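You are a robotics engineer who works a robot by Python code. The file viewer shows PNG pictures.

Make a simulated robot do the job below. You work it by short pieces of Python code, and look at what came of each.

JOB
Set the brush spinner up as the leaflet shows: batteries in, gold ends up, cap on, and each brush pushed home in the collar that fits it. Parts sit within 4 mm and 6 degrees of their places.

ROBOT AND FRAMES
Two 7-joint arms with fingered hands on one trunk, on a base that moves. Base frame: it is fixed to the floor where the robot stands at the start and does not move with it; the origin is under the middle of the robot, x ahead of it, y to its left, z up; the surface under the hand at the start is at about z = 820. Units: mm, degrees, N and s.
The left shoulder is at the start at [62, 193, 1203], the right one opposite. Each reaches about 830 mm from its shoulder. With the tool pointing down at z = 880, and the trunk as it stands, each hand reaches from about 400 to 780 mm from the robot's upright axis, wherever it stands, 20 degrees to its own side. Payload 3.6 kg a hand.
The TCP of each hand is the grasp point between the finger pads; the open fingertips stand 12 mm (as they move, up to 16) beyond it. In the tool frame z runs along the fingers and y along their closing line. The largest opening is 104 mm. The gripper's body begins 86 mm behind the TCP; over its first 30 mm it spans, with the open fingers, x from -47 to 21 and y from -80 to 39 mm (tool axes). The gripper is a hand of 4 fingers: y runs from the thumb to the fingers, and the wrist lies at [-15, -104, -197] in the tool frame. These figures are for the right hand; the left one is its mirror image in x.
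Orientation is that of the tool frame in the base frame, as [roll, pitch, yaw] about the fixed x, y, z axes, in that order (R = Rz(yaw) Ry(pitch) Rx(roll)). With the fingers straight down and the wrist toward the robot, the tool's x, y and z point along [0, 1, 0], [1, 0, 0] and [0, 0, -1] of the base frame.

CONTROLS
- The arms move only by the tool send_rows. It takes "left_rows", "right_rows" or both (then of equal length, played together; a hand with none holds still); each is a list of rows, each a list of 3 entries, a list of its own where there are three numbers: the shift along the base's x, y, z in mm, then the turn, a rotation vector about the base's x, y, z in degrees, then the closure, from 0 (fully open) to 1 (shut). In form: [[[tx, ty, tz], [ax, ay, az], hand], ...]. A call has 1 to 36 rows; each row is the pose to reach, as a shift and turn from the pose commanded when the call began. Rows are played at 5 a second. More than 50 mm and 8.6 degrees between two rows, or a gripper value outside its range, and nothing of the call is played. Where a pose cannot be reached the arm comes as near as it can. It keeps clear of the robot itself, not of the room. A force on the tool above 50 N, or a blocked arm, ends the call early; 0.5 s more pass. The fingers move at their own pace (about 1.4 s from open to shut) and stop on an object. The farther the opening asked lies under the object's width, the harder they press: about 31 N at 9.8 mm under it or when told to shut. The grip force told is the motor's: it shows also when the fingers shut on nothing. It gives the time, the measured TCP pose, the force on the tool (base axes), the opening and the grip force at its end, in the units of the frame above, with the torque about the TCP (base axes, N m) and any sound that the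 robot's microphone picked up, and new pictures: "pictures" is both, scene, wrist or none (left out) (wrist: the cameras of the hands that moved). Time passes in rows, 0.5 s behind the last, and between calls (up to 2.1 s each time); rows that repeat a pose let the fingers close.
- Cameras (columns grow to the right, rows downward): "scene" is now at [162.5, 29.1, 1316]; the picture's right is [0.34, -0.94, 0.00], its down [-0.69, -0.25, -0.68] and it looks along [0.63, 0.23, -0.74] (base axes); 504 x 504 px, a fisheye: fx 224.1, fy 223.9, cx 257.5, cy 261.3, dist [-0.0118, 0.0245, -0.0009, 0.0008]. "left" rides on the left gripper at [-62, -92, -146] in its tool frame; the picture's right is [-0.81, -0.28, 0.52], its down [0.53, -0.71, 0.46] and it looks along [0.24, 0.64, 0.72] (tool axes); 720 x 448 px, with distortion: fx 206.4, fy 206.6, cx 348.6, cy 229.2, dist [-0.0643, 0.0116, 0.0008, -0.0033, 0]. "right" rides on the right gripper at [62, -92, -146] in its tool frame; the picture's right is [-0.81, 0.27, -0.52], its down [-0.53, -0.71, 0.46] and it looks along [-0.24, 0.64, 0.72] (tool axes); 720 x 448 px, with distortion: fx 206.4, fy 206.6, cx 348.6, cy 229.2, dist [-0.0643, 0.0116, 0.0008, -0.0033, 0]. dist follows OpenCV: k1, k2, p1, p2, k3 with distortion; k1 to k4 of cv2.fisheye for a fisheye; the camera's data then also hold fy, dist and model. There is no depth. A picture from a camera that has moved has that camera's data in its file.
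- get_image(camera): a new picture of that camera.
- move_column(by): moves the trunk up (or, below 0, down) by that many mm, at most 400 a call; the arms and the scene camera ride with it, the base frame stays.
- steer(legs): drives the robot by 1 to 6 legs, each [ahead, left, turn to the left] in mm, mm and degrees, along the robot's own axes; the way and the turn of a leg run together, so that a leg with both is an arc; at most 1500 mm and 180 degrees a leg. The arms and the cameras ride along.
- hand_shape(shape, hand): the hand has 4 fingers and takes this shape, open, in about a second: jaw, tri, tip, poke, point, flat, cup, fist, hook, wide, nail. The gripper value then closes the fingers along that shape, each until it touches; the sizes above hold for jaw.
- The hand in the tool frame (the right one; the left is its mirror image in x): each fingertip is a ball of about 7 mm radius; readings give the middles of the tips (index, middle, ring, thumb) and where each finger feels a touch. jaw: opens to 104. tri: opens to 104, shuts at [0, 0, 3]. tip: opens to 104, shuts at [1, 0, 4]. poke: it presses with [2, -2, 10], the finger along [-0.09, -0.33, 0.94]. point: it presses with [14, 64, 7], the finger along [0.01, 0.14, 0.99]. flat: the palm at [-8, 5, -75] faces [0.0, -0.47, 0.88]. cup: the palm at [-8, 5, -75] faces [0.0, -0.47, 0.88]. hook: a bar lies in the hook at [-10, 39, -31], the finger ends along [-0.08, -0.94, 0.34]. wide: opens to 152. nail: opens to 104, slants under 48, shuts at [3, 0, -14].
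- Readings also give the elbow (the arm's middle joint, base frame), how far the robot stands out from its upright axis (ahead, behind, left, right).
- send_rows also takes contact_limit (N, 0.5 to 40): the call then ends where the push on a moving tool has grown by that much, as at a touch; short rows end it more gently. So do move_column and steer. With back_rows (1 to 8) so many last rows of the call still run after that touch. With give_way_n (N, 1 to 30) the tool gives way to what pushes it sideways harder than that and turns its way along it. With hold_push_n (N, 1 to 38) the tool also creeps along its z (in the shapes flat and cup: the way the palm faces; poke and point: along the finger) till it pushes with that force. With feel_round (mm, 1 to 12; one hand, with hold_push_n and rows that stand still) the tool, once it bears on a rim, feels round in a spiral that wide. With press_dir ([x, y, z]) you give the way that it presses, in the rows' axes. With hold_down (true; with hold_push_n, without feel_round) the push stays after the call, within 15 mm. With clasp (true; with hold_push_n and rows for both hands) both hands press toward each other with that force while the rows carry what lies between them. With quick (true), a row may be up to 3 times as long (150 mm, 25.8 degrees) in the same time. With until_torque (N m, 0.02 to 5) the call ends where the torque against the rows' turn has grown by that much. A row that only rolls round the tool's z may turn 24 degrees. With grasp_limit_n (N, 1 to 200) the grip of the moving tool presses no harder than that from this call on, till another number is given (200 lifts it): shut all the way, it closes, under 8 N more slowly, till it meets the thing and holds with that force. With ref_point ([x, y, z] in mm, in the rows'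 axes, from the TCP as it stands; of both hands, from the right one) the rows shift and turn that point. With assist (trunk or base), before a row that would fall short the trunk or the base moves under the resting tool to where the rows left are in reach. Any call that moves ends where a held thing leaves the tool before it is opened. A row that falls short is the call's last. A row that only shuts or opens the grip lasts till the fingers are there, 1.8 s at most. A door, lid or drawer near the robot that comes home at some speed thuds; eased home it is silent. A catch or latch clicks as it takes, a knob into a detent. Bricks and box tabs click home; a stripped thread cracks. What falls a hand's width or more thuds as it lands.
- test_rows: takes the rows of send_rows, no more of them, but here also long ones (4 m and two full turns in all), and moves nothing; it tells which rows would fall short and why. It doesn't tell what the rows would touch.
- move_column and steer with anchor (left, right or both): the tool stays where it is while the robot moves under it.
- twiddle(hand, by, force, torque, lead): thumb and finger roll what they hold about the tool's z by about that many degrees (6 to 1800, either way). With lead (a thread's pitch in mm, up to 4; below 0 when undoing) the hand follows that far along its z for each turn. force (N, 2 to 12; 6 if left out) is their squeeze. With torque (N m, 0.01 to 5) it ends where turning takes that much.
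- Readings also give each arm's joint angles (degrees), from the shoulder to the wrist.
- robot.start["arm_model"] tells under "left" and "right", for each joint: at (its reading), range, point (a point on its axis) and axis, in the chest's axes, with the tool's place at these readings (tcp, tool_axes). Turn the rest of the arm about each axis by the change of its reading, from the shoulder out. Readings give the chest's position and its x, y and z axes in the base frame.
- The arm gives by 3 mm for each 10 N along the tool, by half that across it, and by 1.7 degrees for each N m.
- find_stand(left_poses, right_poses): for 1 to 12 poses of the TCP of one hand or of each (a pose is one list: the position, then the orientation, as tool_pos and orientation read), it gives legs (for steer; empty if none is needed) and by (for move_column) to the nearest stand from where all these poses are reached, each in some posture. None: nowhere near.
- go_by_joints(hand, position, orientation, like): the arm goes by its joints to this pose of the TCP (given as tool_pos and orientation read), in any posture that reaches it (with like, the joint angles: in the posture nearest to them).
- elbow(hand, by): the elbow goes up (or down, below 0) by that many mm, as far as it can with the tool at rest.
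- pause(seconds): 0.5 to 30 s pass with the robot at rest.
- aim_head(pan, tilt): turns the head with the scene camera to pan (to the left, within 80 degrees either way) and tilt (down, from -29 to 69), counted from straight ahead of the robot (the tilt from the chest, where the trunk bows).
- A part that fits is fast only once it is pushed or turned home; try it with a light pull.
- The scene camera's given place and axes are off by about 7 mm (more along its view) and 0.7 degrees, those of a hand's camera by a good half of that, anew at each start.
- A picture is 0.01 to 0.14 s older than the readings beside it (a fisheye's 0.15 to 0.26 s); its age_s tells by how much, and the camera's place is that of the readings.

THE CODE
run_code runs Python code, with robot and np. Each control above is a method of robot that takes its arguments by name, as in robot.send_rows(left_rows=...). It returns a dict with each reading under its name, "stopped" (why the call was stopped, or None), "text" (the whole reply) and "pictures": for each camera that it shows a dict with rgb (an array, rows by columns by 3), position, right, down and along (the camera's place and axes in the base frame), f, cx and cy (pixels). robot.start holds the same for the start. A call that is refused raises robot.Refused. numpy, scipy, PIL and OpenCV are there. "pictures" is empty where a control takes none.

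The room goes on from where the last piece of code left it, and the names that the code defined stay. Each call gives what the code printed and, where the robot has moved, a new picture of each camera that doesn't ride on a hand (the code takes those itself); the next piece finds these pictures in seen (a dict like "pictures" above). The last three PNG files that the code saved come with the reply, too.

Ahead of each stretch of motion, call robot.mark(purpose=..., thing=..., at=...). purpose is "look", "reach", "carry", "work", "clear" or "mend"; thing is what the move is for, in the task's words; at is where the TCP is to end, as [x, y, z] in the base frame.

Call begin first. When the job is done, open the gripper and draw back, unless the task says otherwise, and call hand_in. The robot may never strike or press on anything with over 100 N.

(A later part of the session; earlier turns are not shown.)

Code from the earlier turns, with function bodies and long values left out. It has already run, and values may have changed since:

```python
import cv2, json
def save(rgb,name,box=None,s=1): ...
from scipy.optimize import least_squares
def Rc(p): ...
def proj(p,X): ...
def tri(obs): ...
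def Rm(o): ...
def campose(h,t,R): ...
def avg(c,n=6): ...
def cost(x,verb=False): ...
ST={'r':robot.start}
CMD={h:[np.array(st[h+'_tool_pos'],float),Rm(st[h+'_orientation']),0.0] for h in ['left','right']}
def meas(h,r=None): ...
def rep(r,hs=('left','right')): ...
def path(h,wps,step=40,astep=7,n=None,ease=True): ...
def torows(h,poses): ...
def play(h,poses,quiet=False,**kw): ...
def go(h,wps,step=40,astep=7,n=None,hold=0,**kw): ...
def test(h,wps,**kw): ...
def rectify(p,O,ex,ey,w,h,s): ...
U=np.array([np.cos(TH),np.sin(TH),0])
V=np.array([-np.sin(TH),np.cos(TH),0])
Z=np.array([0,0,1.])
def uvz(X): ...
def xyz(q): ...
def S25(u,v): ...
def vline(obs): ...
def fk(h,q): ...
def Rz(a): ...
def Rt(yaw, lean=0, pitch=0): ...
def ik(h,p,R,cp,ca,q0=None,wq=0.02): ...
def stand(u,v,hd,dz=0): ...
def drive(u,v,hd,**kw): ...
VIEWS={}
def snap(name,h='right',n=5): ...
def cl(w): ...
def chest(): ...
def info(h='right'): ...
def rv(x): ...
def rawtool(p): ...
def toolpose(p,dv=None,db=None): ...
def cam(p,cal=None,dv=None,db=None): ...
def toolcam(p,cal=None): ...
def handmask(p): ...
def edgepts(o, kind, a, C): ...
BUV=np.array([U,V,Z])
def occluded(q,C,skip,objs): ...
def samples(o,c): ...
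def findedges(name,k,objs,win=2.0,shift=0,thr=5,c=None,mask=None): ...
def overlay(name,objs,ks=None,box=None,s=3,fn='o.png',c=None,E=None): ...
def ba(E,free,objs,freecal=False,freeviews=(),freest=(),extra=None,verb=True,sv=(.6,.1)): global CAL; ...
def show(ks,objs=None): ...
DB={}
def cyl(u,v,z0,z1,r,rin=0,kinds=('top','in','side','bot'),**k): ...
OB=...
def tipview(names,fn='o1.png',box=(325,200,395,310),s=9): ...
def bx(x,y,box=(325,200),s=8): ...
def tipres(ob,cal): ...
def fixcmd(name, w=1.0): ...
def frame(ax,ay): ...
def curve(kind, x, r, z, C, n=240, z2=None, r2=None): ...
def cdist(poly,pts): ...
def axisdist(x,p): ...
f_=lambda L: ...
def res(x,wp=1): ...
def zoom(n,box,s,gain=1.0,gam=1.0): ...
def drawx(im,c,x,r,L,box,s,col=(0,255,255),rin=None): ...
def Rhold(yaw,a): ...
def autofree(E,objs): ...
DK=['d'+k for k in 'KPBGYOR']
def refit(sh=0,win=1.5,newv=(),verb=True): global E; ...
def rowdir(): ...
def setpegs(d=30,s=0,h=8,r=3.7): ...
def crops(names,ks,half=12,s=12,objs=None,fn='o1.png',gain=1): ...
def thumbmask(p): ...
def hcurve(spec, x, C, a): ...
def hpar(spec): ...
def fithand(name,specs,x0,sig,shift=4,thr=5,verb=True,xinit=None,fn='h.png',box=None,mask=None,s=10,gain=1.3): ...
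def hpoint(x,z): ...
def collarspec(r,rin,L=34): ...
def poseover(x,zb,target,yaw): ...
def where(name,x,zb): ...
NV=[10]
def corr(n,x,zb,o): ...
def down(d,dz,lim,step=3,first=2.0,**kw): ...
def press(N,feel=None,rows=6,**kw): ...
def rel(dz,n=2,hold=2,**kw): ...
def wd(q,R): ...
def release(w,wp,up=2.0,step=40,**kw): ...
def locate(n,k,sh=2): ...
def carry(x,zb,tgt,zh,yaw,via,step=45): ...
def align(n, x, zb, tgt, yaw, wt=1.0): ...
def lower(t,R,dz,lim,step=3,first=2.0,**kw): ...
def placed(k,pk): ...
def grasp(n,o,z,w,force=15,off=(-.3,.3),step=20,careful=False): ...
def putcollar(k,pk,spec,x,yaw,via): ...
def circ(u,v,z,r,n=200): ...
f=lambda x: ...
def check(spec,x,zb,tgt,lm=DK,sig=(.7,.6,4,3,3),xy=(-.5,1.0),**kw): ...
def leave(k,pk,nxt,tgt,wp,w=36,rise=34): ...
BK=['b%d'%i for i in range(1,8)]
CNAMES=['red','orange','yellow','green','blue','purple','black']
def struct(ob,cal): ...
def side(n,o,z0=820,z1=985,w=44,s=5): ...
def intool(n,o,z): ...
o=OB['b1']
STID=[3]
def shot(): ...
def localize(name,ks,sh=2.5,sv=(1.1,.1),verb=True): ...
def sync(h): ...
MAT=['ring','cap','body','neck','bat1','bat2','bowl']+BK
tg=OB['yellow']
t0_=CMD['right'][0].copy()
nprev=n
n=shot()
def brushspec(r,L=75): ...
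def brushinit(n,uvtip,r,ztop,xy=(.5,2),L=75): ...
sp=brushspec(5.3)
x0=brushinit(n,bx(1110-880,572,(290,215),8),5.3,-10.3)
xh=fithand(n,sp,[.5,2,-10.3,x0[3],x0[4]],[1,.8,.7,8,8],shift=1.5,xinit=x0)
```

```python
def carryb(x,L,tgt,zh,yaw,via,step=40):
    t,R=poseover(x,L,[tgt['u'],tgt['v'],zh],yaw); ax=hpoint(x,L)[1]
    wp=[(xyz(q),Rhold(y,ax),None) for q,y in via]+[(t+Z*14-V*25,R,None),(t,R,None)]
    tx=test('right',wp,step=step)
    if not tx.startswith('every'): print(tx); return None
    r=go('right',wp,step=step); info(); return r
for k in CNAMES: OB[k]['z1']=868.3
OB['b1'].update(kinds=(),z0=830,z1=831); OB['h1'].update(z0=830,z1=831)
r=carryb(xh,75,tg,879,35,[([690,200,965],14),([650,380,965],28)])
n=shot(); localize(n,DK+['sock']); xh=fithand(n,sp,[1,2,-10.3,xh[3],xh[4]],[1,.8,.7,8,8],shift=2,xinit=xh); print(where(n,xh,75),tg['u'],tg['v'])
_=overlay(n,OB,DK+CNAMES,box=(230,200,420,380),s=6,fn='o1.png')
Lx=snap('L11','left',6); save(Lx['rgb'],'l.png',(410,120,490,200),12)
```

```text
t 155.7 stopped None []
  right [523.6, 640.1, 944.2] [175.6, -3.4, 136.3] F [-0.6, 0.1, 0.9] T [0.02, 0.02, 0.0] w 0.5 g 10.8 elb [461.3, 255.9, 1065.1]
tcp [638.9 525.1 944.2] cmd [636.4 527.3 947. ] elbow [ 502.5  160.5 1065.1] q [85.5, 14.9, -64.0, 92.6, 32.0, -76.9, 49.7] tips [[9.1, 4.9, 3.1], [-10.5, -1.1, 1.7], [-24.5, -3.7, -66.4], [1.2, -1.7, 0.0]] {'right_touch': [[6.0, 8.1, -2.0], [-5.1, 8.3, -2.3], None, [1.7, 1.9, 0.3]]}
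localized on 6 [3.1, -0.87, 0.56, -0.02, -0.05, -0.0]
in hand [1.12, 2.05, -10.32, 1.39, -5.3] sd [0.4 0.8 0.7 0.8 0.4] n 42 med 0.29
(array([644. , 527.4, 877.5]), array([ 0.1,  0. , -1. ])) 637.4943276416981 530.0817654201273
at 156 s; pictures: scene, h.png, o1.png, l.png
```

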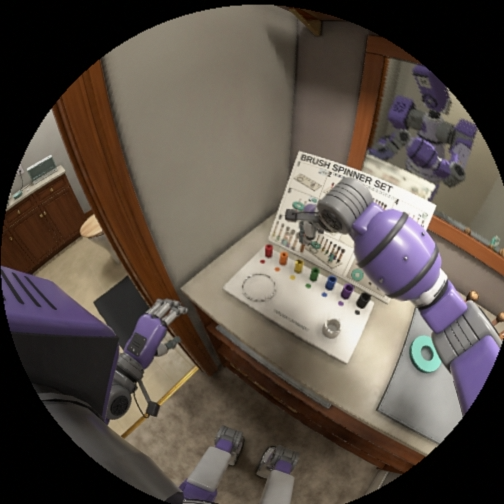

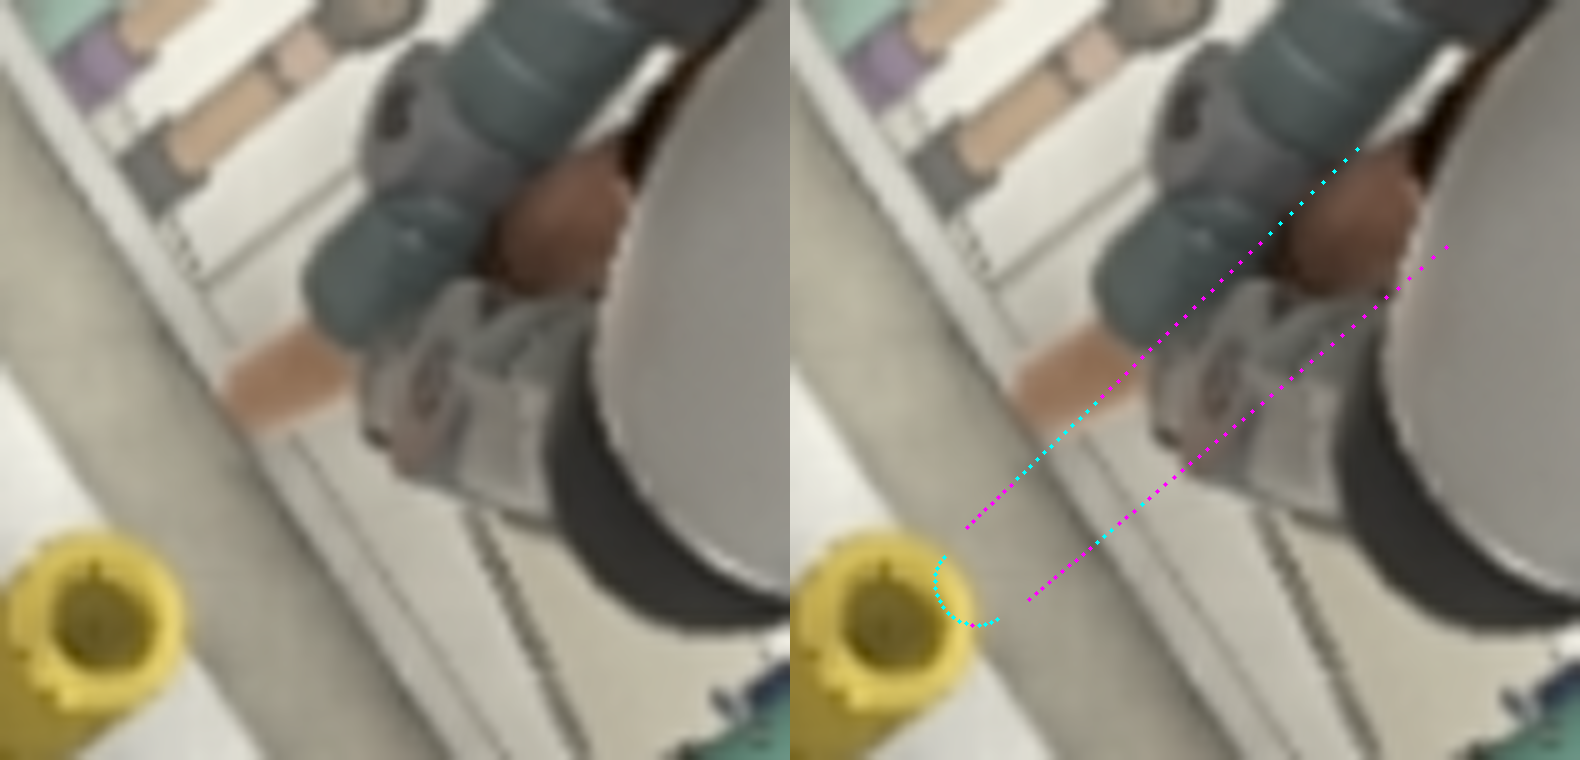

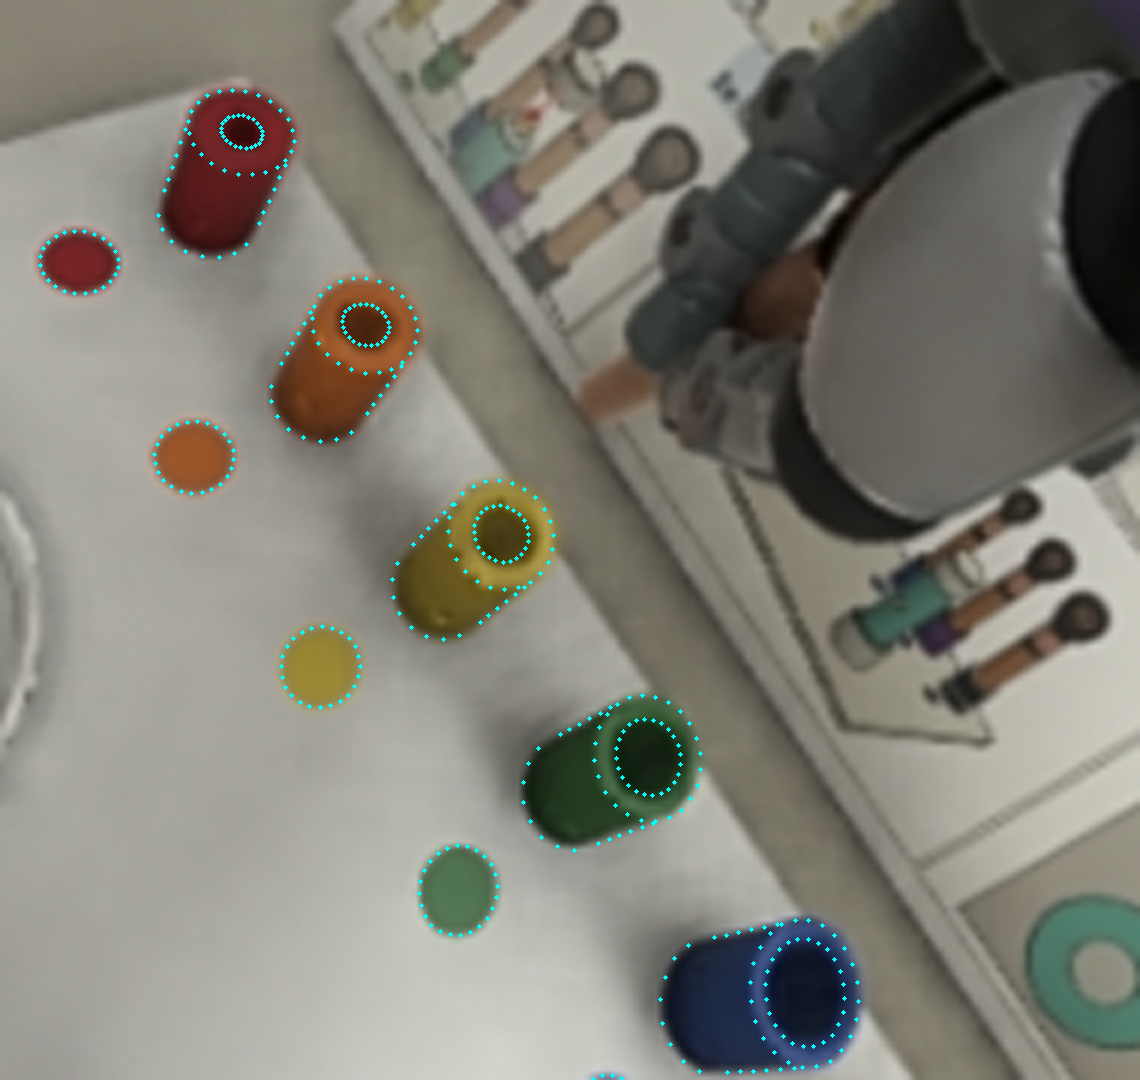

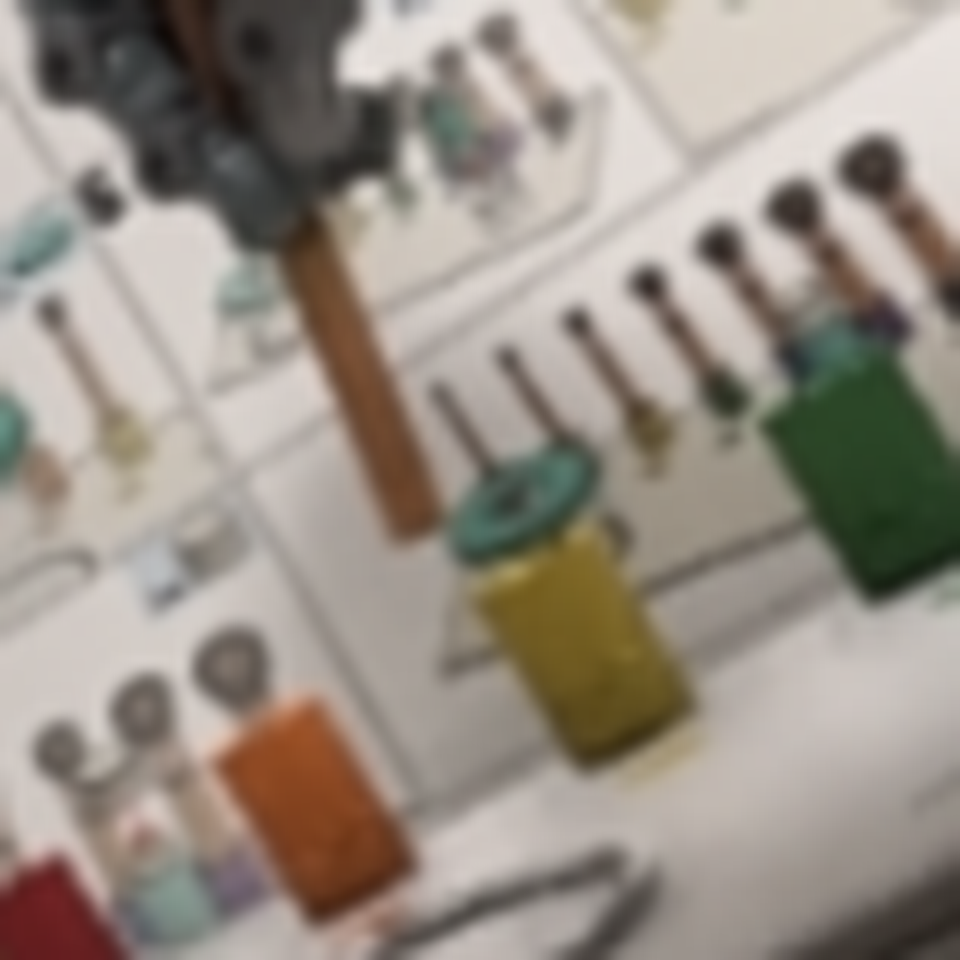

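```python
# the mat moved, not the robot
for k in MAT+['h%d'%i for i in range(1,8)]: OB[k]['u']+=2.75; OB[k]['v']+=-0.2
STID[0]=2; VIEWS[n]['st']=2; VIEWS[n]['dv']=np.zeros(6); localize(n,DK+['sock']+CNAMES[:5])
src4=r'''
LCAL=np.zeros(6)
def lcam(p,cal=None):
    cal=LCAL if cal is None else cal; b=VIEWS['L11']
    q={k:p[k] for k in ('f','fy','cx','cy','dist','model','rgb')}; q['position']=b['position']+cal[:3]; q['right'],q['down'],q['along']=(rv(cal[3:])@Rc(b)).T; return q
def lfit(name,ks,sh=3,sig=(5,.6)):
    global LCAL
    ob={k:dict(OB[k],kinds=('side','bot','far') if k!='sock' else ('side',),n=32) for k in ks}; m=np.zeros((448,720),np.uint8); c0=LCAL.copy()
    for s_ in (sh,1,0):
        c=lcam(VIEWS[name]); VIEWS[name].setdefault('g',cv2.GaussianBlur(VIEWS[name]['rgb'].astype(np.float32),(0,0),0.5))
        E_=[e for k in ks for e in findedges(name,k,ob,1.5,s_,c=c,mask=m)]
        def f(x):
            c=lcam(VIEWS[name],x); C=uvz(c['position'])
            r=np.concatenate([((proj(c,edgepts(ob[k],kind,a,C)@BUV)-uv)*nn).sum(1) for _,k,kind,a,uv,nn in E_])/.5; f.r=r*.5
            return np.r_[np.sign(r)*np.sqrt(np.log1p(r*r)),(x-c0)/np.r_[[sig[0]]*3,[sig[1]]*3]]
        LCAL=least_squares(f,LCAL).x; f(LCAL)
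    print('left cam',np.round(LCAL,2).tolist(),'n',len(f.r),'med',np.median(abs(f.r)).round(2)); return ob
def totool(c,name):
    t,R=toolpose(VIEWS[name]); q=dict(c); q['position']=R.T@(c['position']-t); q['right'],q['down'],q['along']=(R.T@Rc(c)).T; return q
def fitmulti(views,x0,sig,xinit=None,thr=5,fn='h.png',verb=True,wins=(2.5,2,1.5,1.2),S=(9,14)):
    # views: list of (camera in tool frame, specs, mask, shift)
    x0=np.array(x0,float); x=np.array(xinit if xinit is not None else x0,float); gs=[cv2.GaussianBlur(v[0]['rgb'].astype(np.float32),(0,0),0.5) for v in views]
    for it,win in enumerate(wins):
        O=[]
        for (c,specs,m,shift),g in zip(views,gs):
            C=c['position']; P_=lambda x,da=0,c=c,specs=specs,C=C:np.vstack([proj(c,hcurve(sp,x,C,hpar(sp)+da)) for sp in specs])
            uv=P_(x); t=P_(x,1e-3)-uv; t/=np.linalg.norm(t,axis=1)[:,None]; nn=np.c_[-t[:,1],t[:,0]]
            def grad(y):
                f=lambda w:cv2.remap(g,w[...,0].astype(np.float32),w[...,1].astype(np.float32),cv2.INTER_CUBIC)
                yi=np.clip(y,0,[719,447]).round().astype(int); d=f(y+.5*nn[:,None])-f(y-.5*nn[:,None])
                return np.linalg.norm(d,axis=-1)*(1 if m is None else m[yi[...,1],yi[...,0]]==0)
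            if it==0 and shift:
                sh=np.array([(i,j) for i in np.arange(-shift,shift+.1,.5) for j in np.arange(-shift,shift+.1,.5)])
                uv=uv+sh[np.argmax(np.sqrt(grad(uv[:,None]+sh[None])).sum(0))]
            ss=np.arange(-win,win+.01,.125); G_=grad(uv[:,None]+ss[None,:,None]*nn[:,None]); j=np.argmax(G_*np.exp(-.5*(ss/win)**2),1); k=np.arange(len(j))
            for _ in range(6):
                lo=G_[k,np.maximum(j-1,0)]; hi=G_[k,np.minimum(j+1,len(ss)-1)]; cur=G_[k,j]; j=j+np.where((hi>cur)&(hi>=lo),1,np.where(lo>cur,-1,0))
            ok=(j>0)&(j<len(ss)-1)&(G_[k,j]>thr)&(G_.min(1)>0); O.append((P_,uv+ss[j][:,None]*nn,nn,ok))
        def f(x):
            r=np.concatenate([((P_(x)-obs)*nn).sum(1)[ok] for P_,obs,nn,ok in O])/.6; f.r=r*.6
            return np.r_[np.sign(r)*np.sqrt(np.log1p(r*r))*.7,(x-x0)/sig]
        S_=least_squares(f,x); x=S_.x; f(x)
    if verb: print('stereo',np.round(x,2).tolist(),'sd',np.sqrt(np.diag(np.linalg.inv(S_.jac.T@S_.jac))).round(1),'n',[o[3].sum() for o in O],'med',np.median(abs(f.r)).round(2))
    if fn:
        ims=[]
        for (c,_,_,_),(P_,obs,nn,ok) in zip(views,O):
            allp=P_(x); ctr=(allp.min(0)+allp.max(0))/2; h=int(max(allp.max(0)-allp.min(0))/2+16); ctr=np.clip(ctr,h,[720-h,448-h]).astype(int); box=(ctr[0]-h,ctr[1]-h,ctr[0]+h,ctr[1]+h); s=850/(2*h)
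            im=np.clip(255*(np.clip(cv2.resize(c['rgb'][box[1]:box[3],box[0]:box[2]].astype(np.float32),(850,850),interpolation=cv2.INTER_CUBIC),0,255)*1.15/255)**.85,0,255).astype(np.uint8)
            for q,o in zip((allp-box[:2]+.5)*s-.5,ok): cv2.circle(im,(int(round(q[0])),int(round(q[1]))),2,(0,255,255) if o else (255,0,255),-1)
            ims.append(im)
        save(np.hstack(ims),fn)
    return x
'''
exec(src4); OB['sock']['z0']=833.6
ob=lfit('L11',CNAMES[:6]+['sock'])
_=overlay('L11',ob,box=(395,70,640,220),s=6,fn='o1.png',c=lcam(VIEWS['L11']))
cl_=totool(lcam(VIEWS['L11']),n); cr=toolcam(VIEWS[n])
tipR=bx(258,395,(312,229),10) if False else bx(603,398,(230,200),6); tipL=bx(421,535,(410,120),12)
X,e=tri([(cr,tipR),(cl_,tipL)]); print('tip in tool',X,e)
```

```text
localized on 11 [-0.02, -0.28, 0.61, -0.08, -0.02, 0.05]
left cam [-1.46, 3.09, -1.23, -0.22, -0.36, -0.16] n 265 med 0.13
tip in tool [-4.7 27.1 66.3] [0.3 0.3]
at 156 s; pictures: o1.png
```

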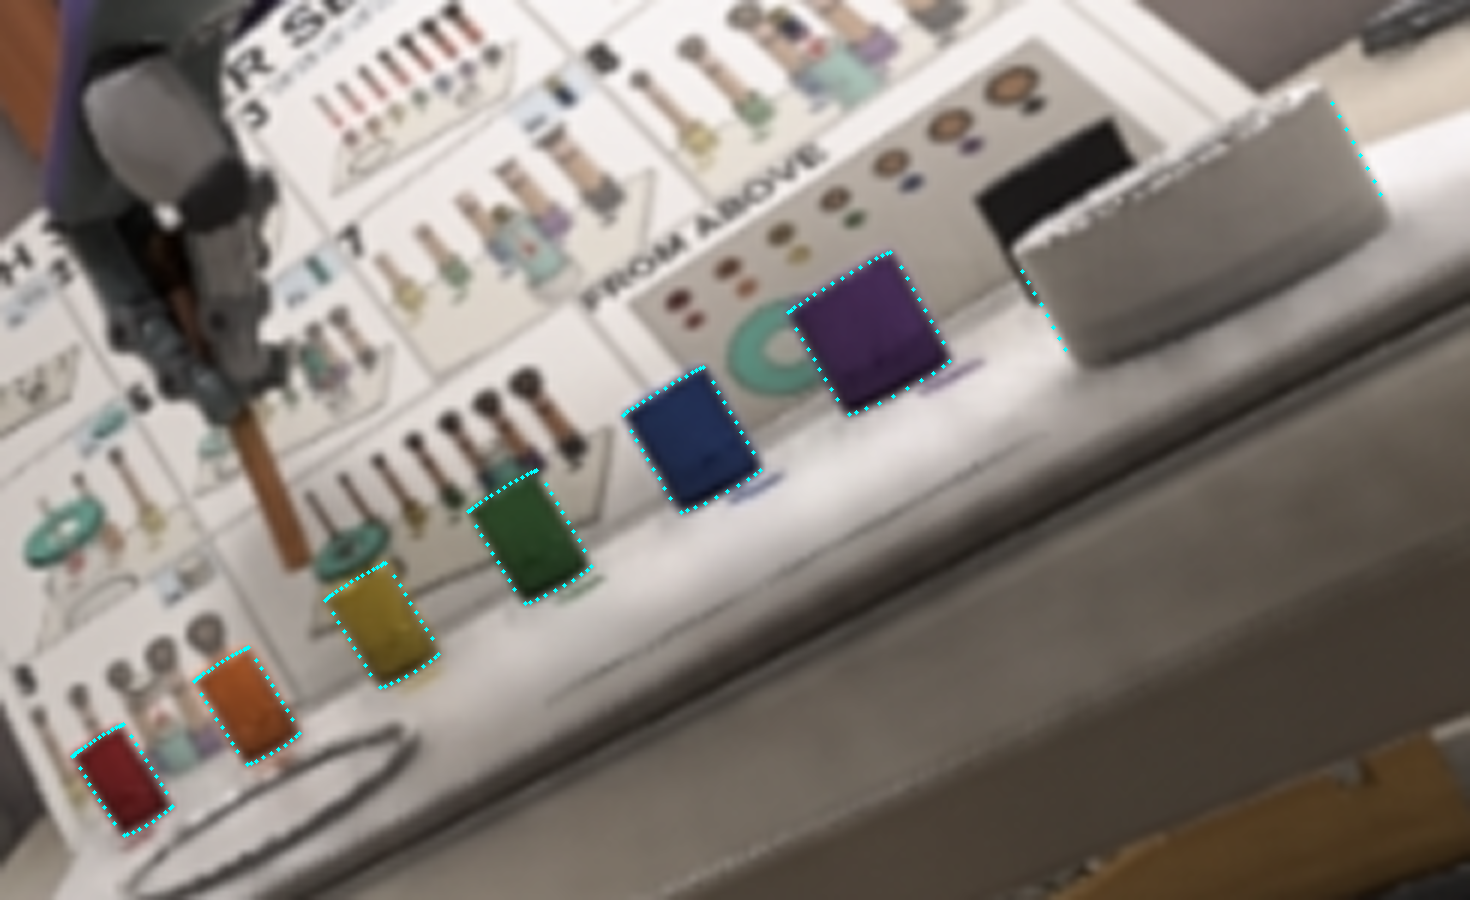

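```python
def tipinit(X,xy,L=75):
    a=np.array(X)-[xy[0],xy[1],3.5]; d=np.linalg.norm(a); a/=d
    s=least_squares(lambda w:frame(*w)[:,2]-a,[0,0]); return np.array([xy[0],xy[1],d-L,*s.x])
def stereob(n,ln,r,x0,sig=(1.5,1.5,4,10,10),zr=(20,70),zl=(26,72),L=75,shift=1.5,xinit=None,**kw):
    cl_=totool(lcam(VIEWS[ln]),n); cr=toolcam(VIEWS[n]); m=thumbmask(VIEWS[n])
    sr=[('l',r,zr[0],zr[1]),('r',r,zr[0],zr[1]),('near',r-.5,L-.4)]; sl=[('l',r,*zl),('r',r,*zl),('near',r-1.5,L)]
    x=fitmulti([(cr,sr,m,shift),(cl_,sl,None,shift)],x0,list(sig),xinit=xinit,**kw); w,a=where(n,x,L); print('end',np.round(w,1),'tilt',np.round(np.degrees(a[:2]),1)); return x
x0=tipinit(X,(0.3,10)); print(x0)
xh=stereob(n,'L11',5.3,x0,zr=(42,70))
```

```text
[  0.3  10.   -9.7 -15.1  -4.6]
stereo [1.08, 10.59, -11.5, -12.31, -3.52] sd [1.  1.3 0.6 1.2 1. ] n [np.int64(34), np.int64(64)] med 0.19
end [662.1 542.5 881.9] tilt [13.6  9.2]
at 156 s; pictures: h.png
```

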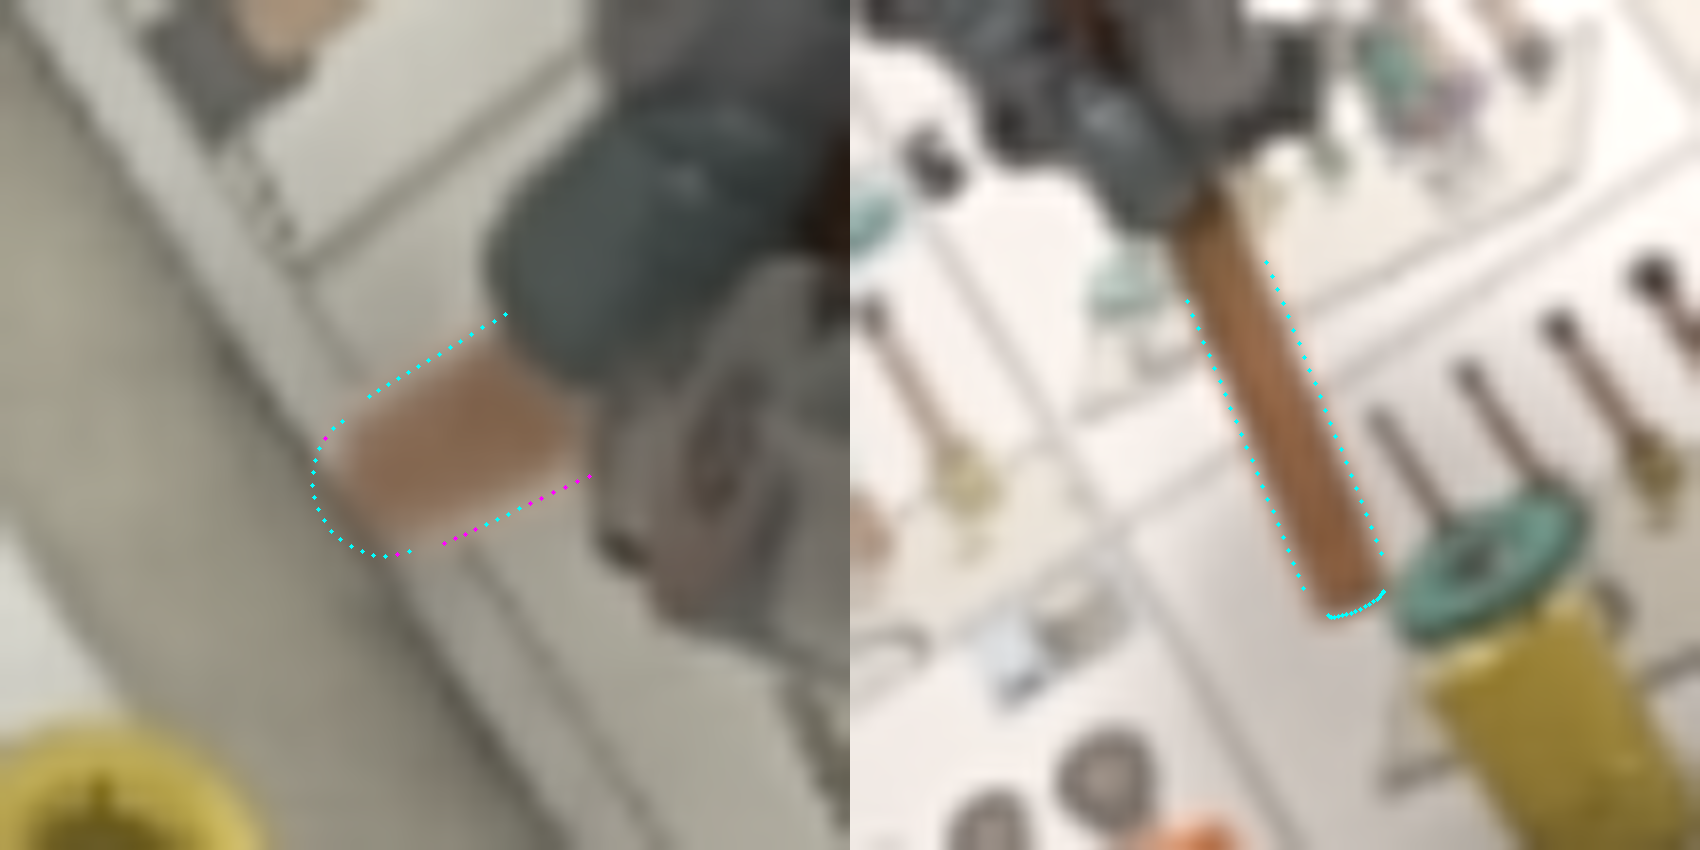

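```python
xh=np.array([0.8,10.3,-10.6,-13.7,-4.0]); fixcmd(n)
t,R=poseover(xh,75,[tg['u'],tg['v'],875],35); print(test('right',[(t,R,None),(t-Z*30,R,None)]))
r=go('right',[(t,R,None)],n=5); info()
n=shot(); localize(n,DK+['sock']+CNAMES[:2]+CNAMES[3:5]); Lx=snap('L12','left',6)
xh=stereob(n,'L12',5.3,xh,zr=(42,70),shift=3)
```

```text
offset [ 2.5 -2.2 -1.6] [0.28, 0.25, -0.12]
every row is in reach
right fingertips at the last pose, as now bent (base frame): [[511.0, 647.0, 912.0], [521.0, 630.0, 913.0], [543.0, 626.0, 979.0], [513.0, 638.0, 916.0]]
t 157.1 stopped None []
  right [515.8, 637.5, 946.8] [-166.6, -3.6, 135.6] F [0.0, -0.7, -0.3] T [0.02, 0.01, 0.0] w 0.0 g 11.6 elb [461.3, 299.2, 1092.3]
tcp [630.7 524.1 946.8] cmd [630.6 523.9 945.2] elbow [ 511.   203.  1092.3] q [91.5, 7.2, -61.2, 76.0, 47.0, -86.7, 40.8] tips [[9.1, 4.9, 3.1], [-10.5, -1.1, 1.7], [-24.5, -3.7, -66.4], [1.2, -1.7, 0.0]] {'right_touch': [[6.0, 8.3, -3.2], [-4.4, 6.8, -2.8], None, [1.0, 2.1, 0.1]]}
localized on 12 [0.37, -0.41, -0.43, -0.02, 0.02, -0.0]
stereo [1.71, 11.16, -4.54, -11.04, -3.38] sd [1.  1.3 0.5 1.1 0.9] n [np.int64(39), np.int64(62)] med 0.27
end [634.9 529.7 870.3] tilt [-2.2 -1.1]
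at 157 s; pictures: scene, h.png
```

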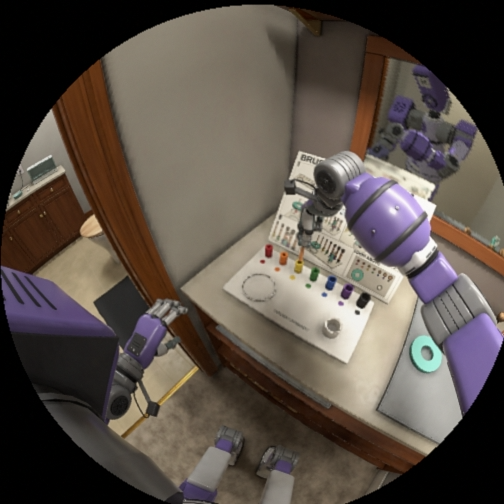

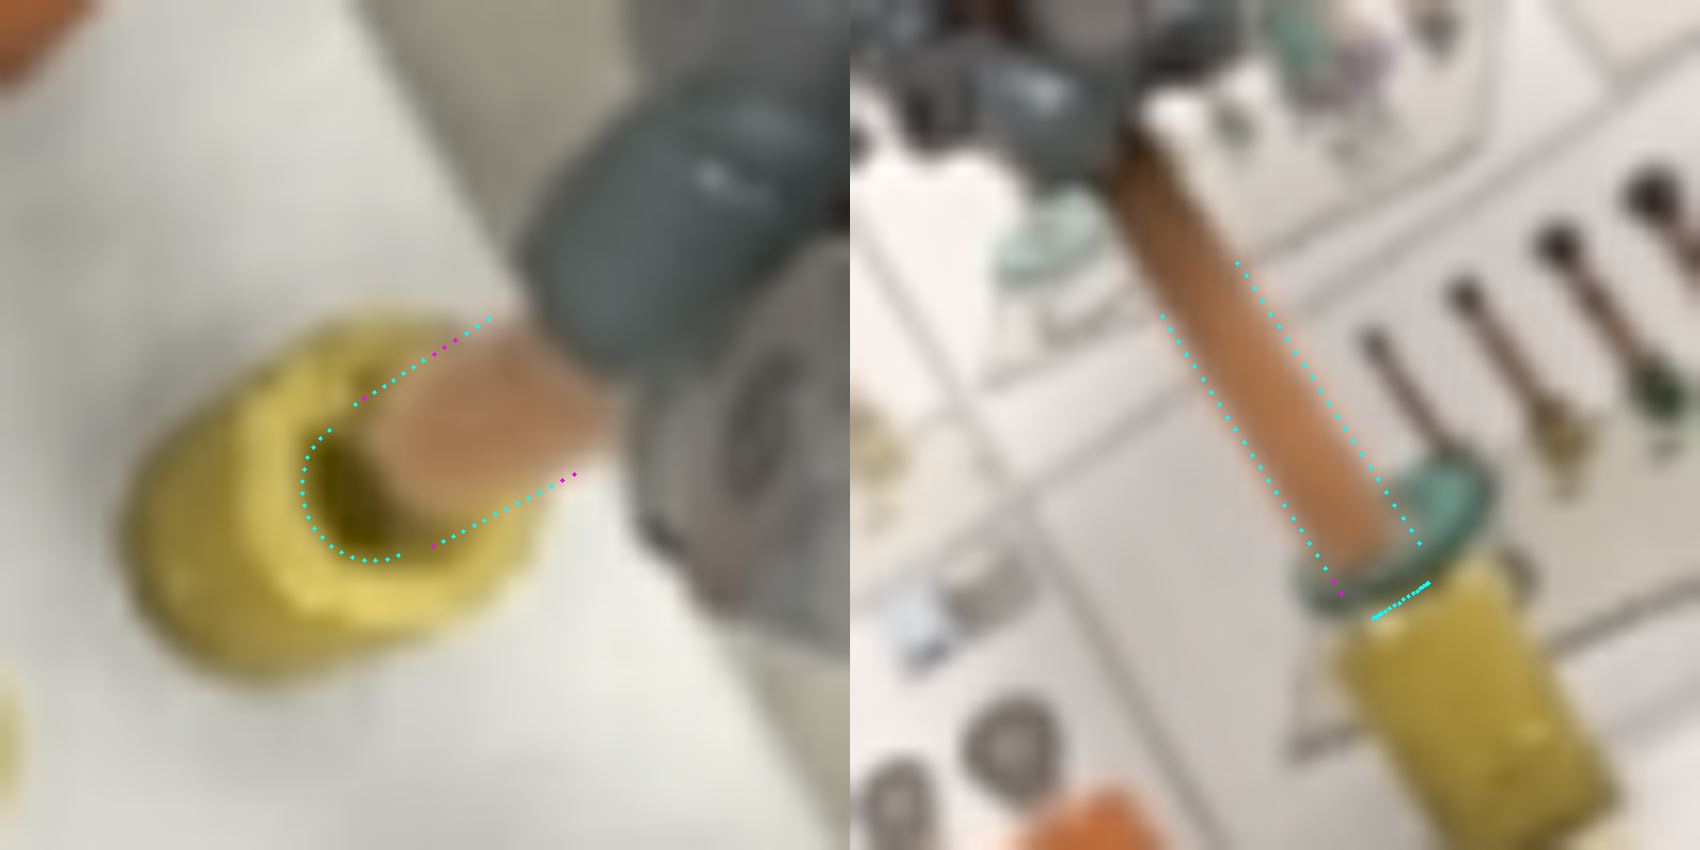

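```python
src5=src4[src4.index('def fitmulti'):].replace("verb=True,wins","verb=True,col=None,wins").replace(
"""                return np.linalg.norm(d,axis=-1)*(1 if m is None else m[yi[...,1],yi[...,0]]==0)""",
"""                w=1
                if col is not None:
                    ch=lambda a:a[...,[0,2]]/(a.sum(-1,keepdims=True)+1e-6)
                    sim=lambda a:np.exp(-.5*(((ch(a)-col)/.03)**2).sum(-1))
                    ins=sim(f(y+1.6*nin[:,None])); out=sim(f(y-1.6*nin[:,None])); w=np.clip((ins-out)*2.5,0.02,1)
                return w*np.linalg.norm(d,axis=-1)*(1 if m is None else m[yi[...,1],yi[...,0]]==0)""").replace(
"""            def grad(y):""","""            ax_=np.vstack([proj(c,hcurve((sp[0],1e-3)+tuple(sp[2:4]),x,C,hpar(sp))-(frame(x[3],x[4])[:,2]*3 if sp[0]=='near' else 0)) for sp in specs]); nin=nn*np.sign(((ax_-uv)*nn).sum(1))[:,None]
            def grad(y):""")
exec(src5)
for nm,c_ in(('R',toolcam(VIEWS[n])),('L',totool(lcam(VIEWS['L12']),n))):
    for z in (50,62):
        q=proj(c_,hpoint(xh,z)[0])[0].round().astype(int); a=c_['rgb'][q[1],q[0]]; print(nm,a,np.round(a[[0,2]]/a.sum(),3).tolist())
BCOL=np.array([.455,.225])
xh=stereob(n,'L12',5.3,[0.8,10.3,-10.6,-13.7,-4.0],zr=(42,70),shift=2,col=BCOL)
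```

```text
R [127.6  91.2  61. ] [0.456, 0.218]
R [129.2  91.6  57.6] [0.464, 0.207]
L [141.2  90.8  56.8] [0.489, 0.197]
L [128.7  84.2  52.3] [0.485, 0.197]
stereo [1.28, 10.75, -9.34, -14.48, -4.63] sd [1.  1.3 0.6 1.1 1. ] n [np.int64(33), np.int64(62)] med 0.18
end [639.1 530.3 875.1] tilt [ 1.3 -0.1]
at 157 s; pictures: h.png
```

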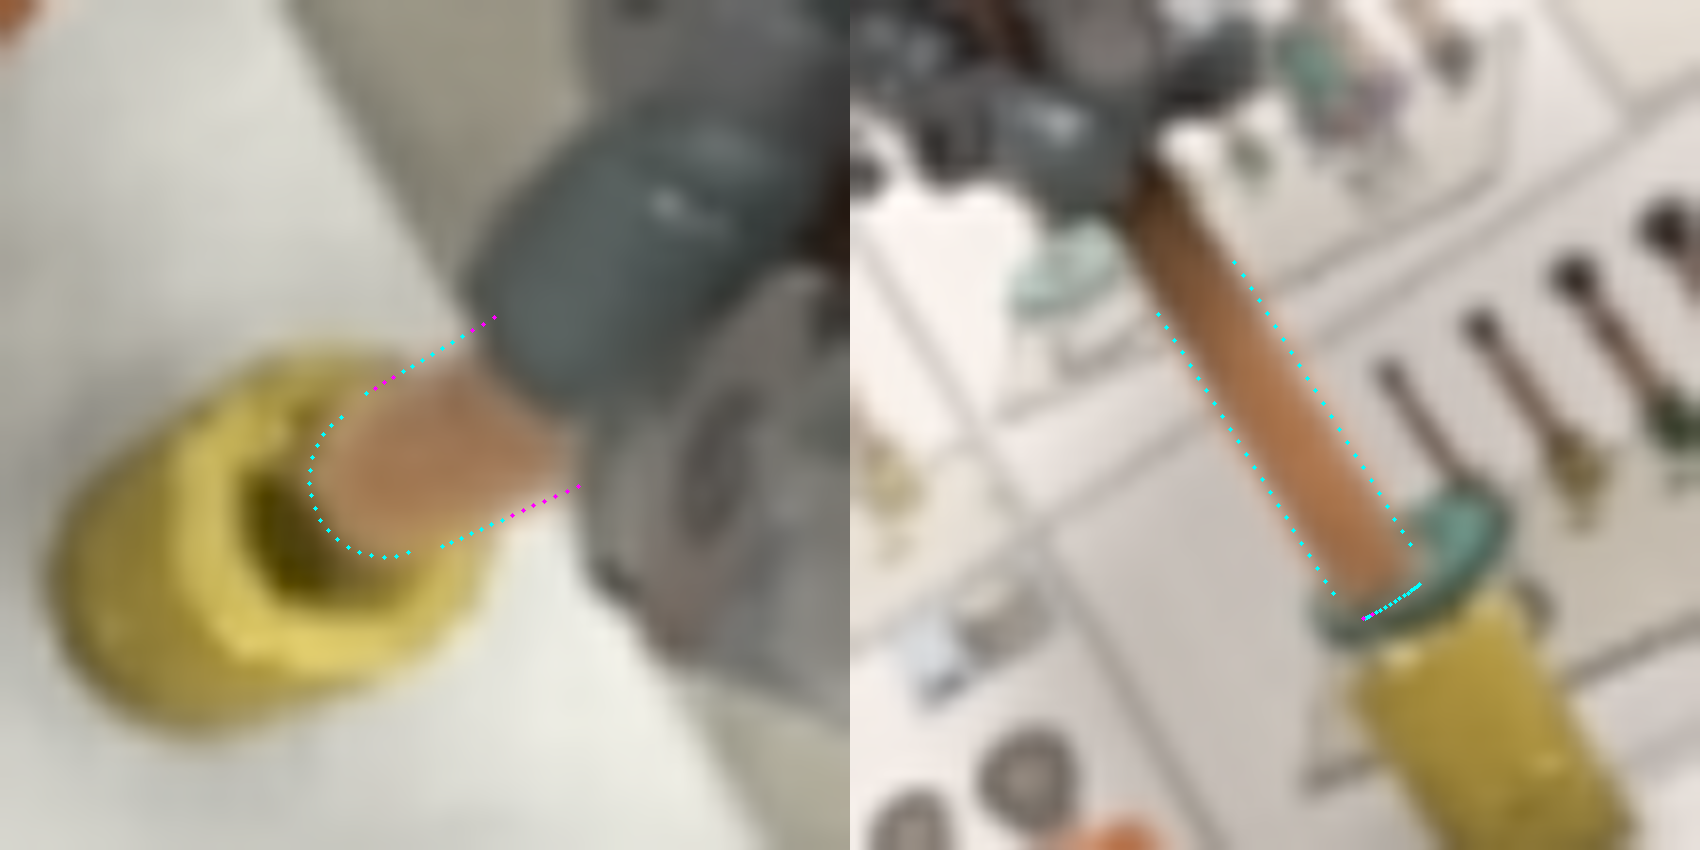

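```python
p0,R,_=CMD['right']; t=p0+xyz([-1.2,-.2,0])
robot.mark(purpose='work',thing='brush into the yellow collar',at=list(t-Z*29))
r=lower(t,R,30,4,step=3); info()
n=shot(); localize(n,DK+['sock']+CNAMES[:2]+CNAMES[3:5]); Lx=snap('L13','left',6)
print('end if unslipped',where(n,xh,75))
save(np.hstack([zoom(n,(290,225,380,315),9,1.2,.85),zoom('L13',(410,115,500,205),9)]),'o1.png')
```

```text
Traceback (most recent call last):
  File "code72", line 4, in <module>
    r=lower(t,R,30,4,step=3); info()
  File "code41", line 7, in lower
    return play('right',[(t-Z*z,R,c_) for z in zs],contact_limit=lim,**kw)
  File "code5", line 41, in play
    if r['stopped']: sync(h)
                     ~~~~^^^
  File "code64", line 12, in sync
    if h=='right': t=t+np.r_[DB[STID[0]][:2],0]
                             ~~^^^^^^^^^
KeyError: 2
at 160 s; pictures: scene
```

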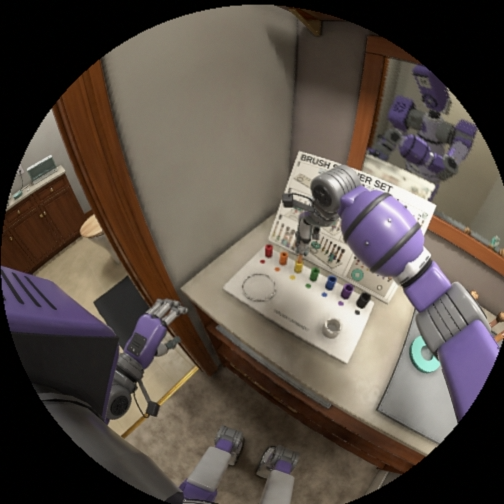

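```python
DB[2]=np.zeros(3); sync('right'); rep(ST['r'],('right',)); info()
n=shot(); localize(n,DK+['sock']+CNAMES[:2]+CNAMES[3:5]); Lx=snap('L13','left',6)
print('end if unslipped',where(n,xh,75))
save(np.hstack([zoom(n,(290,225,380,315),9,1.2,.85),zoom('L13',(410,115,500,205),9)]),'o1.png')
```

```text
t 160.1 stopped stopped in row 11 (right hand): the force on the tool changed by as much as was asked; the commanded pose now lies on the row's line, as far along as the tool got [('heard', 'snap')]
  right [513.2, 637.7, 919.4] [-166.7, -3.7, 135.6] F [0.1, -0.6, 0.9] T [-0.02, -0.02, 0.04] w 0.0 g 16.1 elb [453.5, 298.8, 1076.6]
tcp [628.2 524.8 919.4] cmd [628.2 524.8 919.4] elbow [ 503.3  204.1 1076.6] q [88.9, 7.1, -62.2, 75.0, 45.0, -83.8, 40.6] tips [[9.5, 4.4, 2.9], [-9.1, -1.5, 1.4], [-24.5, -3.7, -66.4], [1.2, -1.7, 0.0]] {'right_touch': [[6.6, 6.8, -3.0], [-5.1, 7.0, -3.1], None, [1.6, 3.1, -0.3]]}
localized on 11 [0.57, -0.23, -1.02, -0.04, -0.03, 0.03]
end if unslipped (array([638. , 531.7, 847.4]), array([ 0., -0., -1.]))
at 160 s; pictures: o1.png
```

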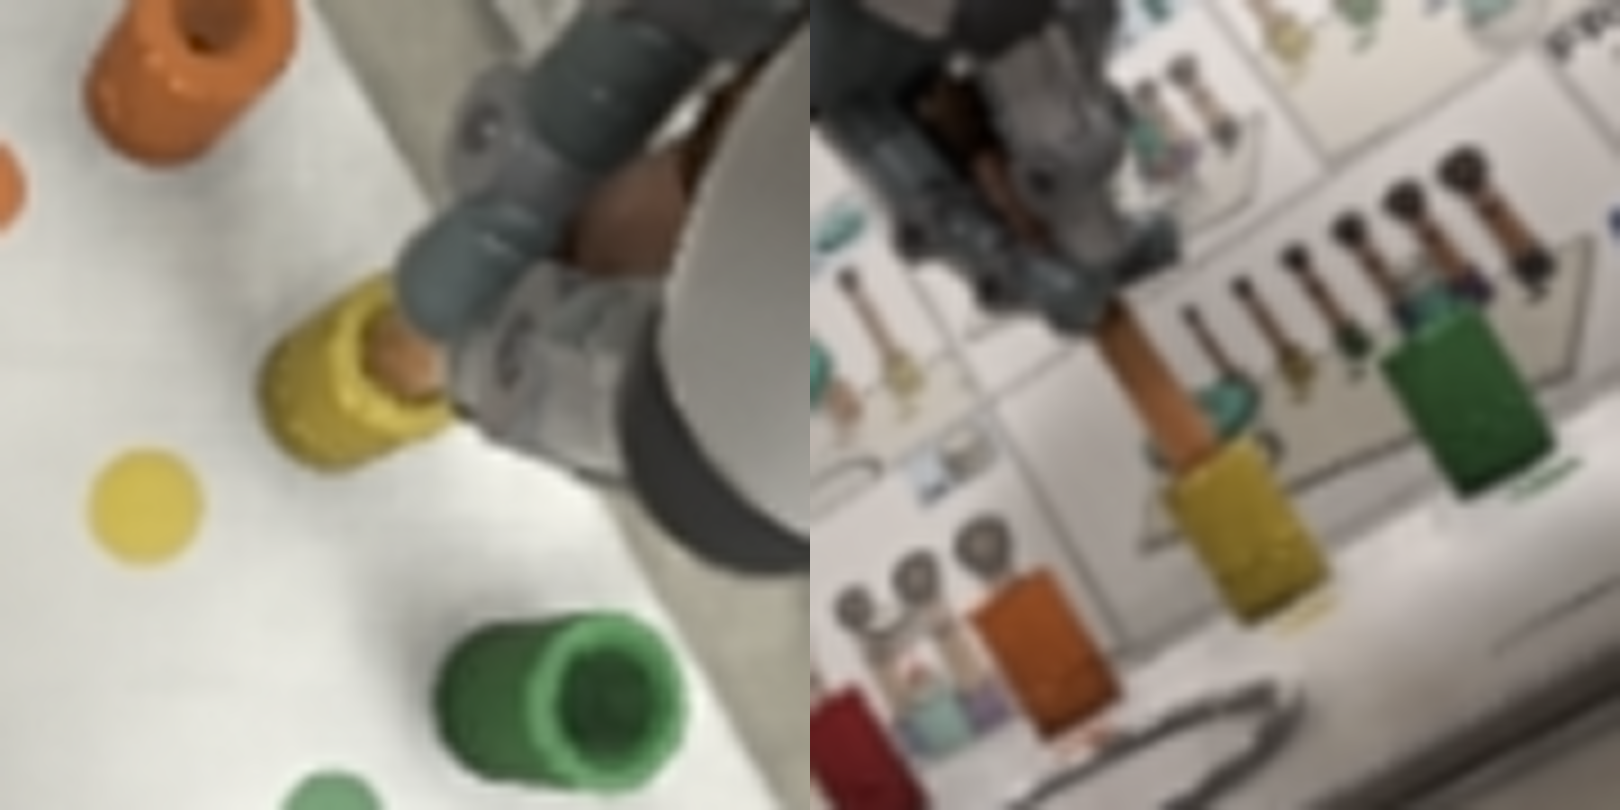

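```python
r=rel(4.5,2,3); info()
n=shot(); localize(n,DK+['sock']+CNAMES[:2]+CNAMES[3:5]); Lx=snap('L14','left',6); print(where(n,xh,75))
save(np.hstack([zoom(k,(440,155,485,200),18) for k in('L13','L14')]),'o1.png')
```

```text
t 161.2 stopped None []
  right [513.7, 638.6, 922.2] [-166.7, -3.7, 135.6] F [0.0, 0.0, -0.7] T [0.03, 0.04, -0.01] w 0.0 g 11.6 elb [453.8, 295.9, 1080.4]
mean F [-0.41, -0.45, -0.41]
tcp [628.9 525.6 922.2] cmd [628.2 524.8 923.9] elbow [ 503.   201.2 1080.4] q [89.2, 7.2, -62.0, 75.4, 45.3, -84.4, 40.7] tips [[9.2, 5.4, 4.3], [-9.5, -0.5, 1.8], [-24.5, -3.7, -66.4], [1.1, -0.7, 1.1]] {'right_touch': [[5.7, 9.1, -2.7], [-4.7, 8.4, -3.2], None, [0.3, 2.5, 1.3]]}
localized on 11 [-0.52, -0.5, 0.31, -0.02, -0.03, 0.01]
(array([637.4, 531.3, 851.6]), array([ 0., -0., -1.]))
at 161 s; pictures: scene, o1.png
```

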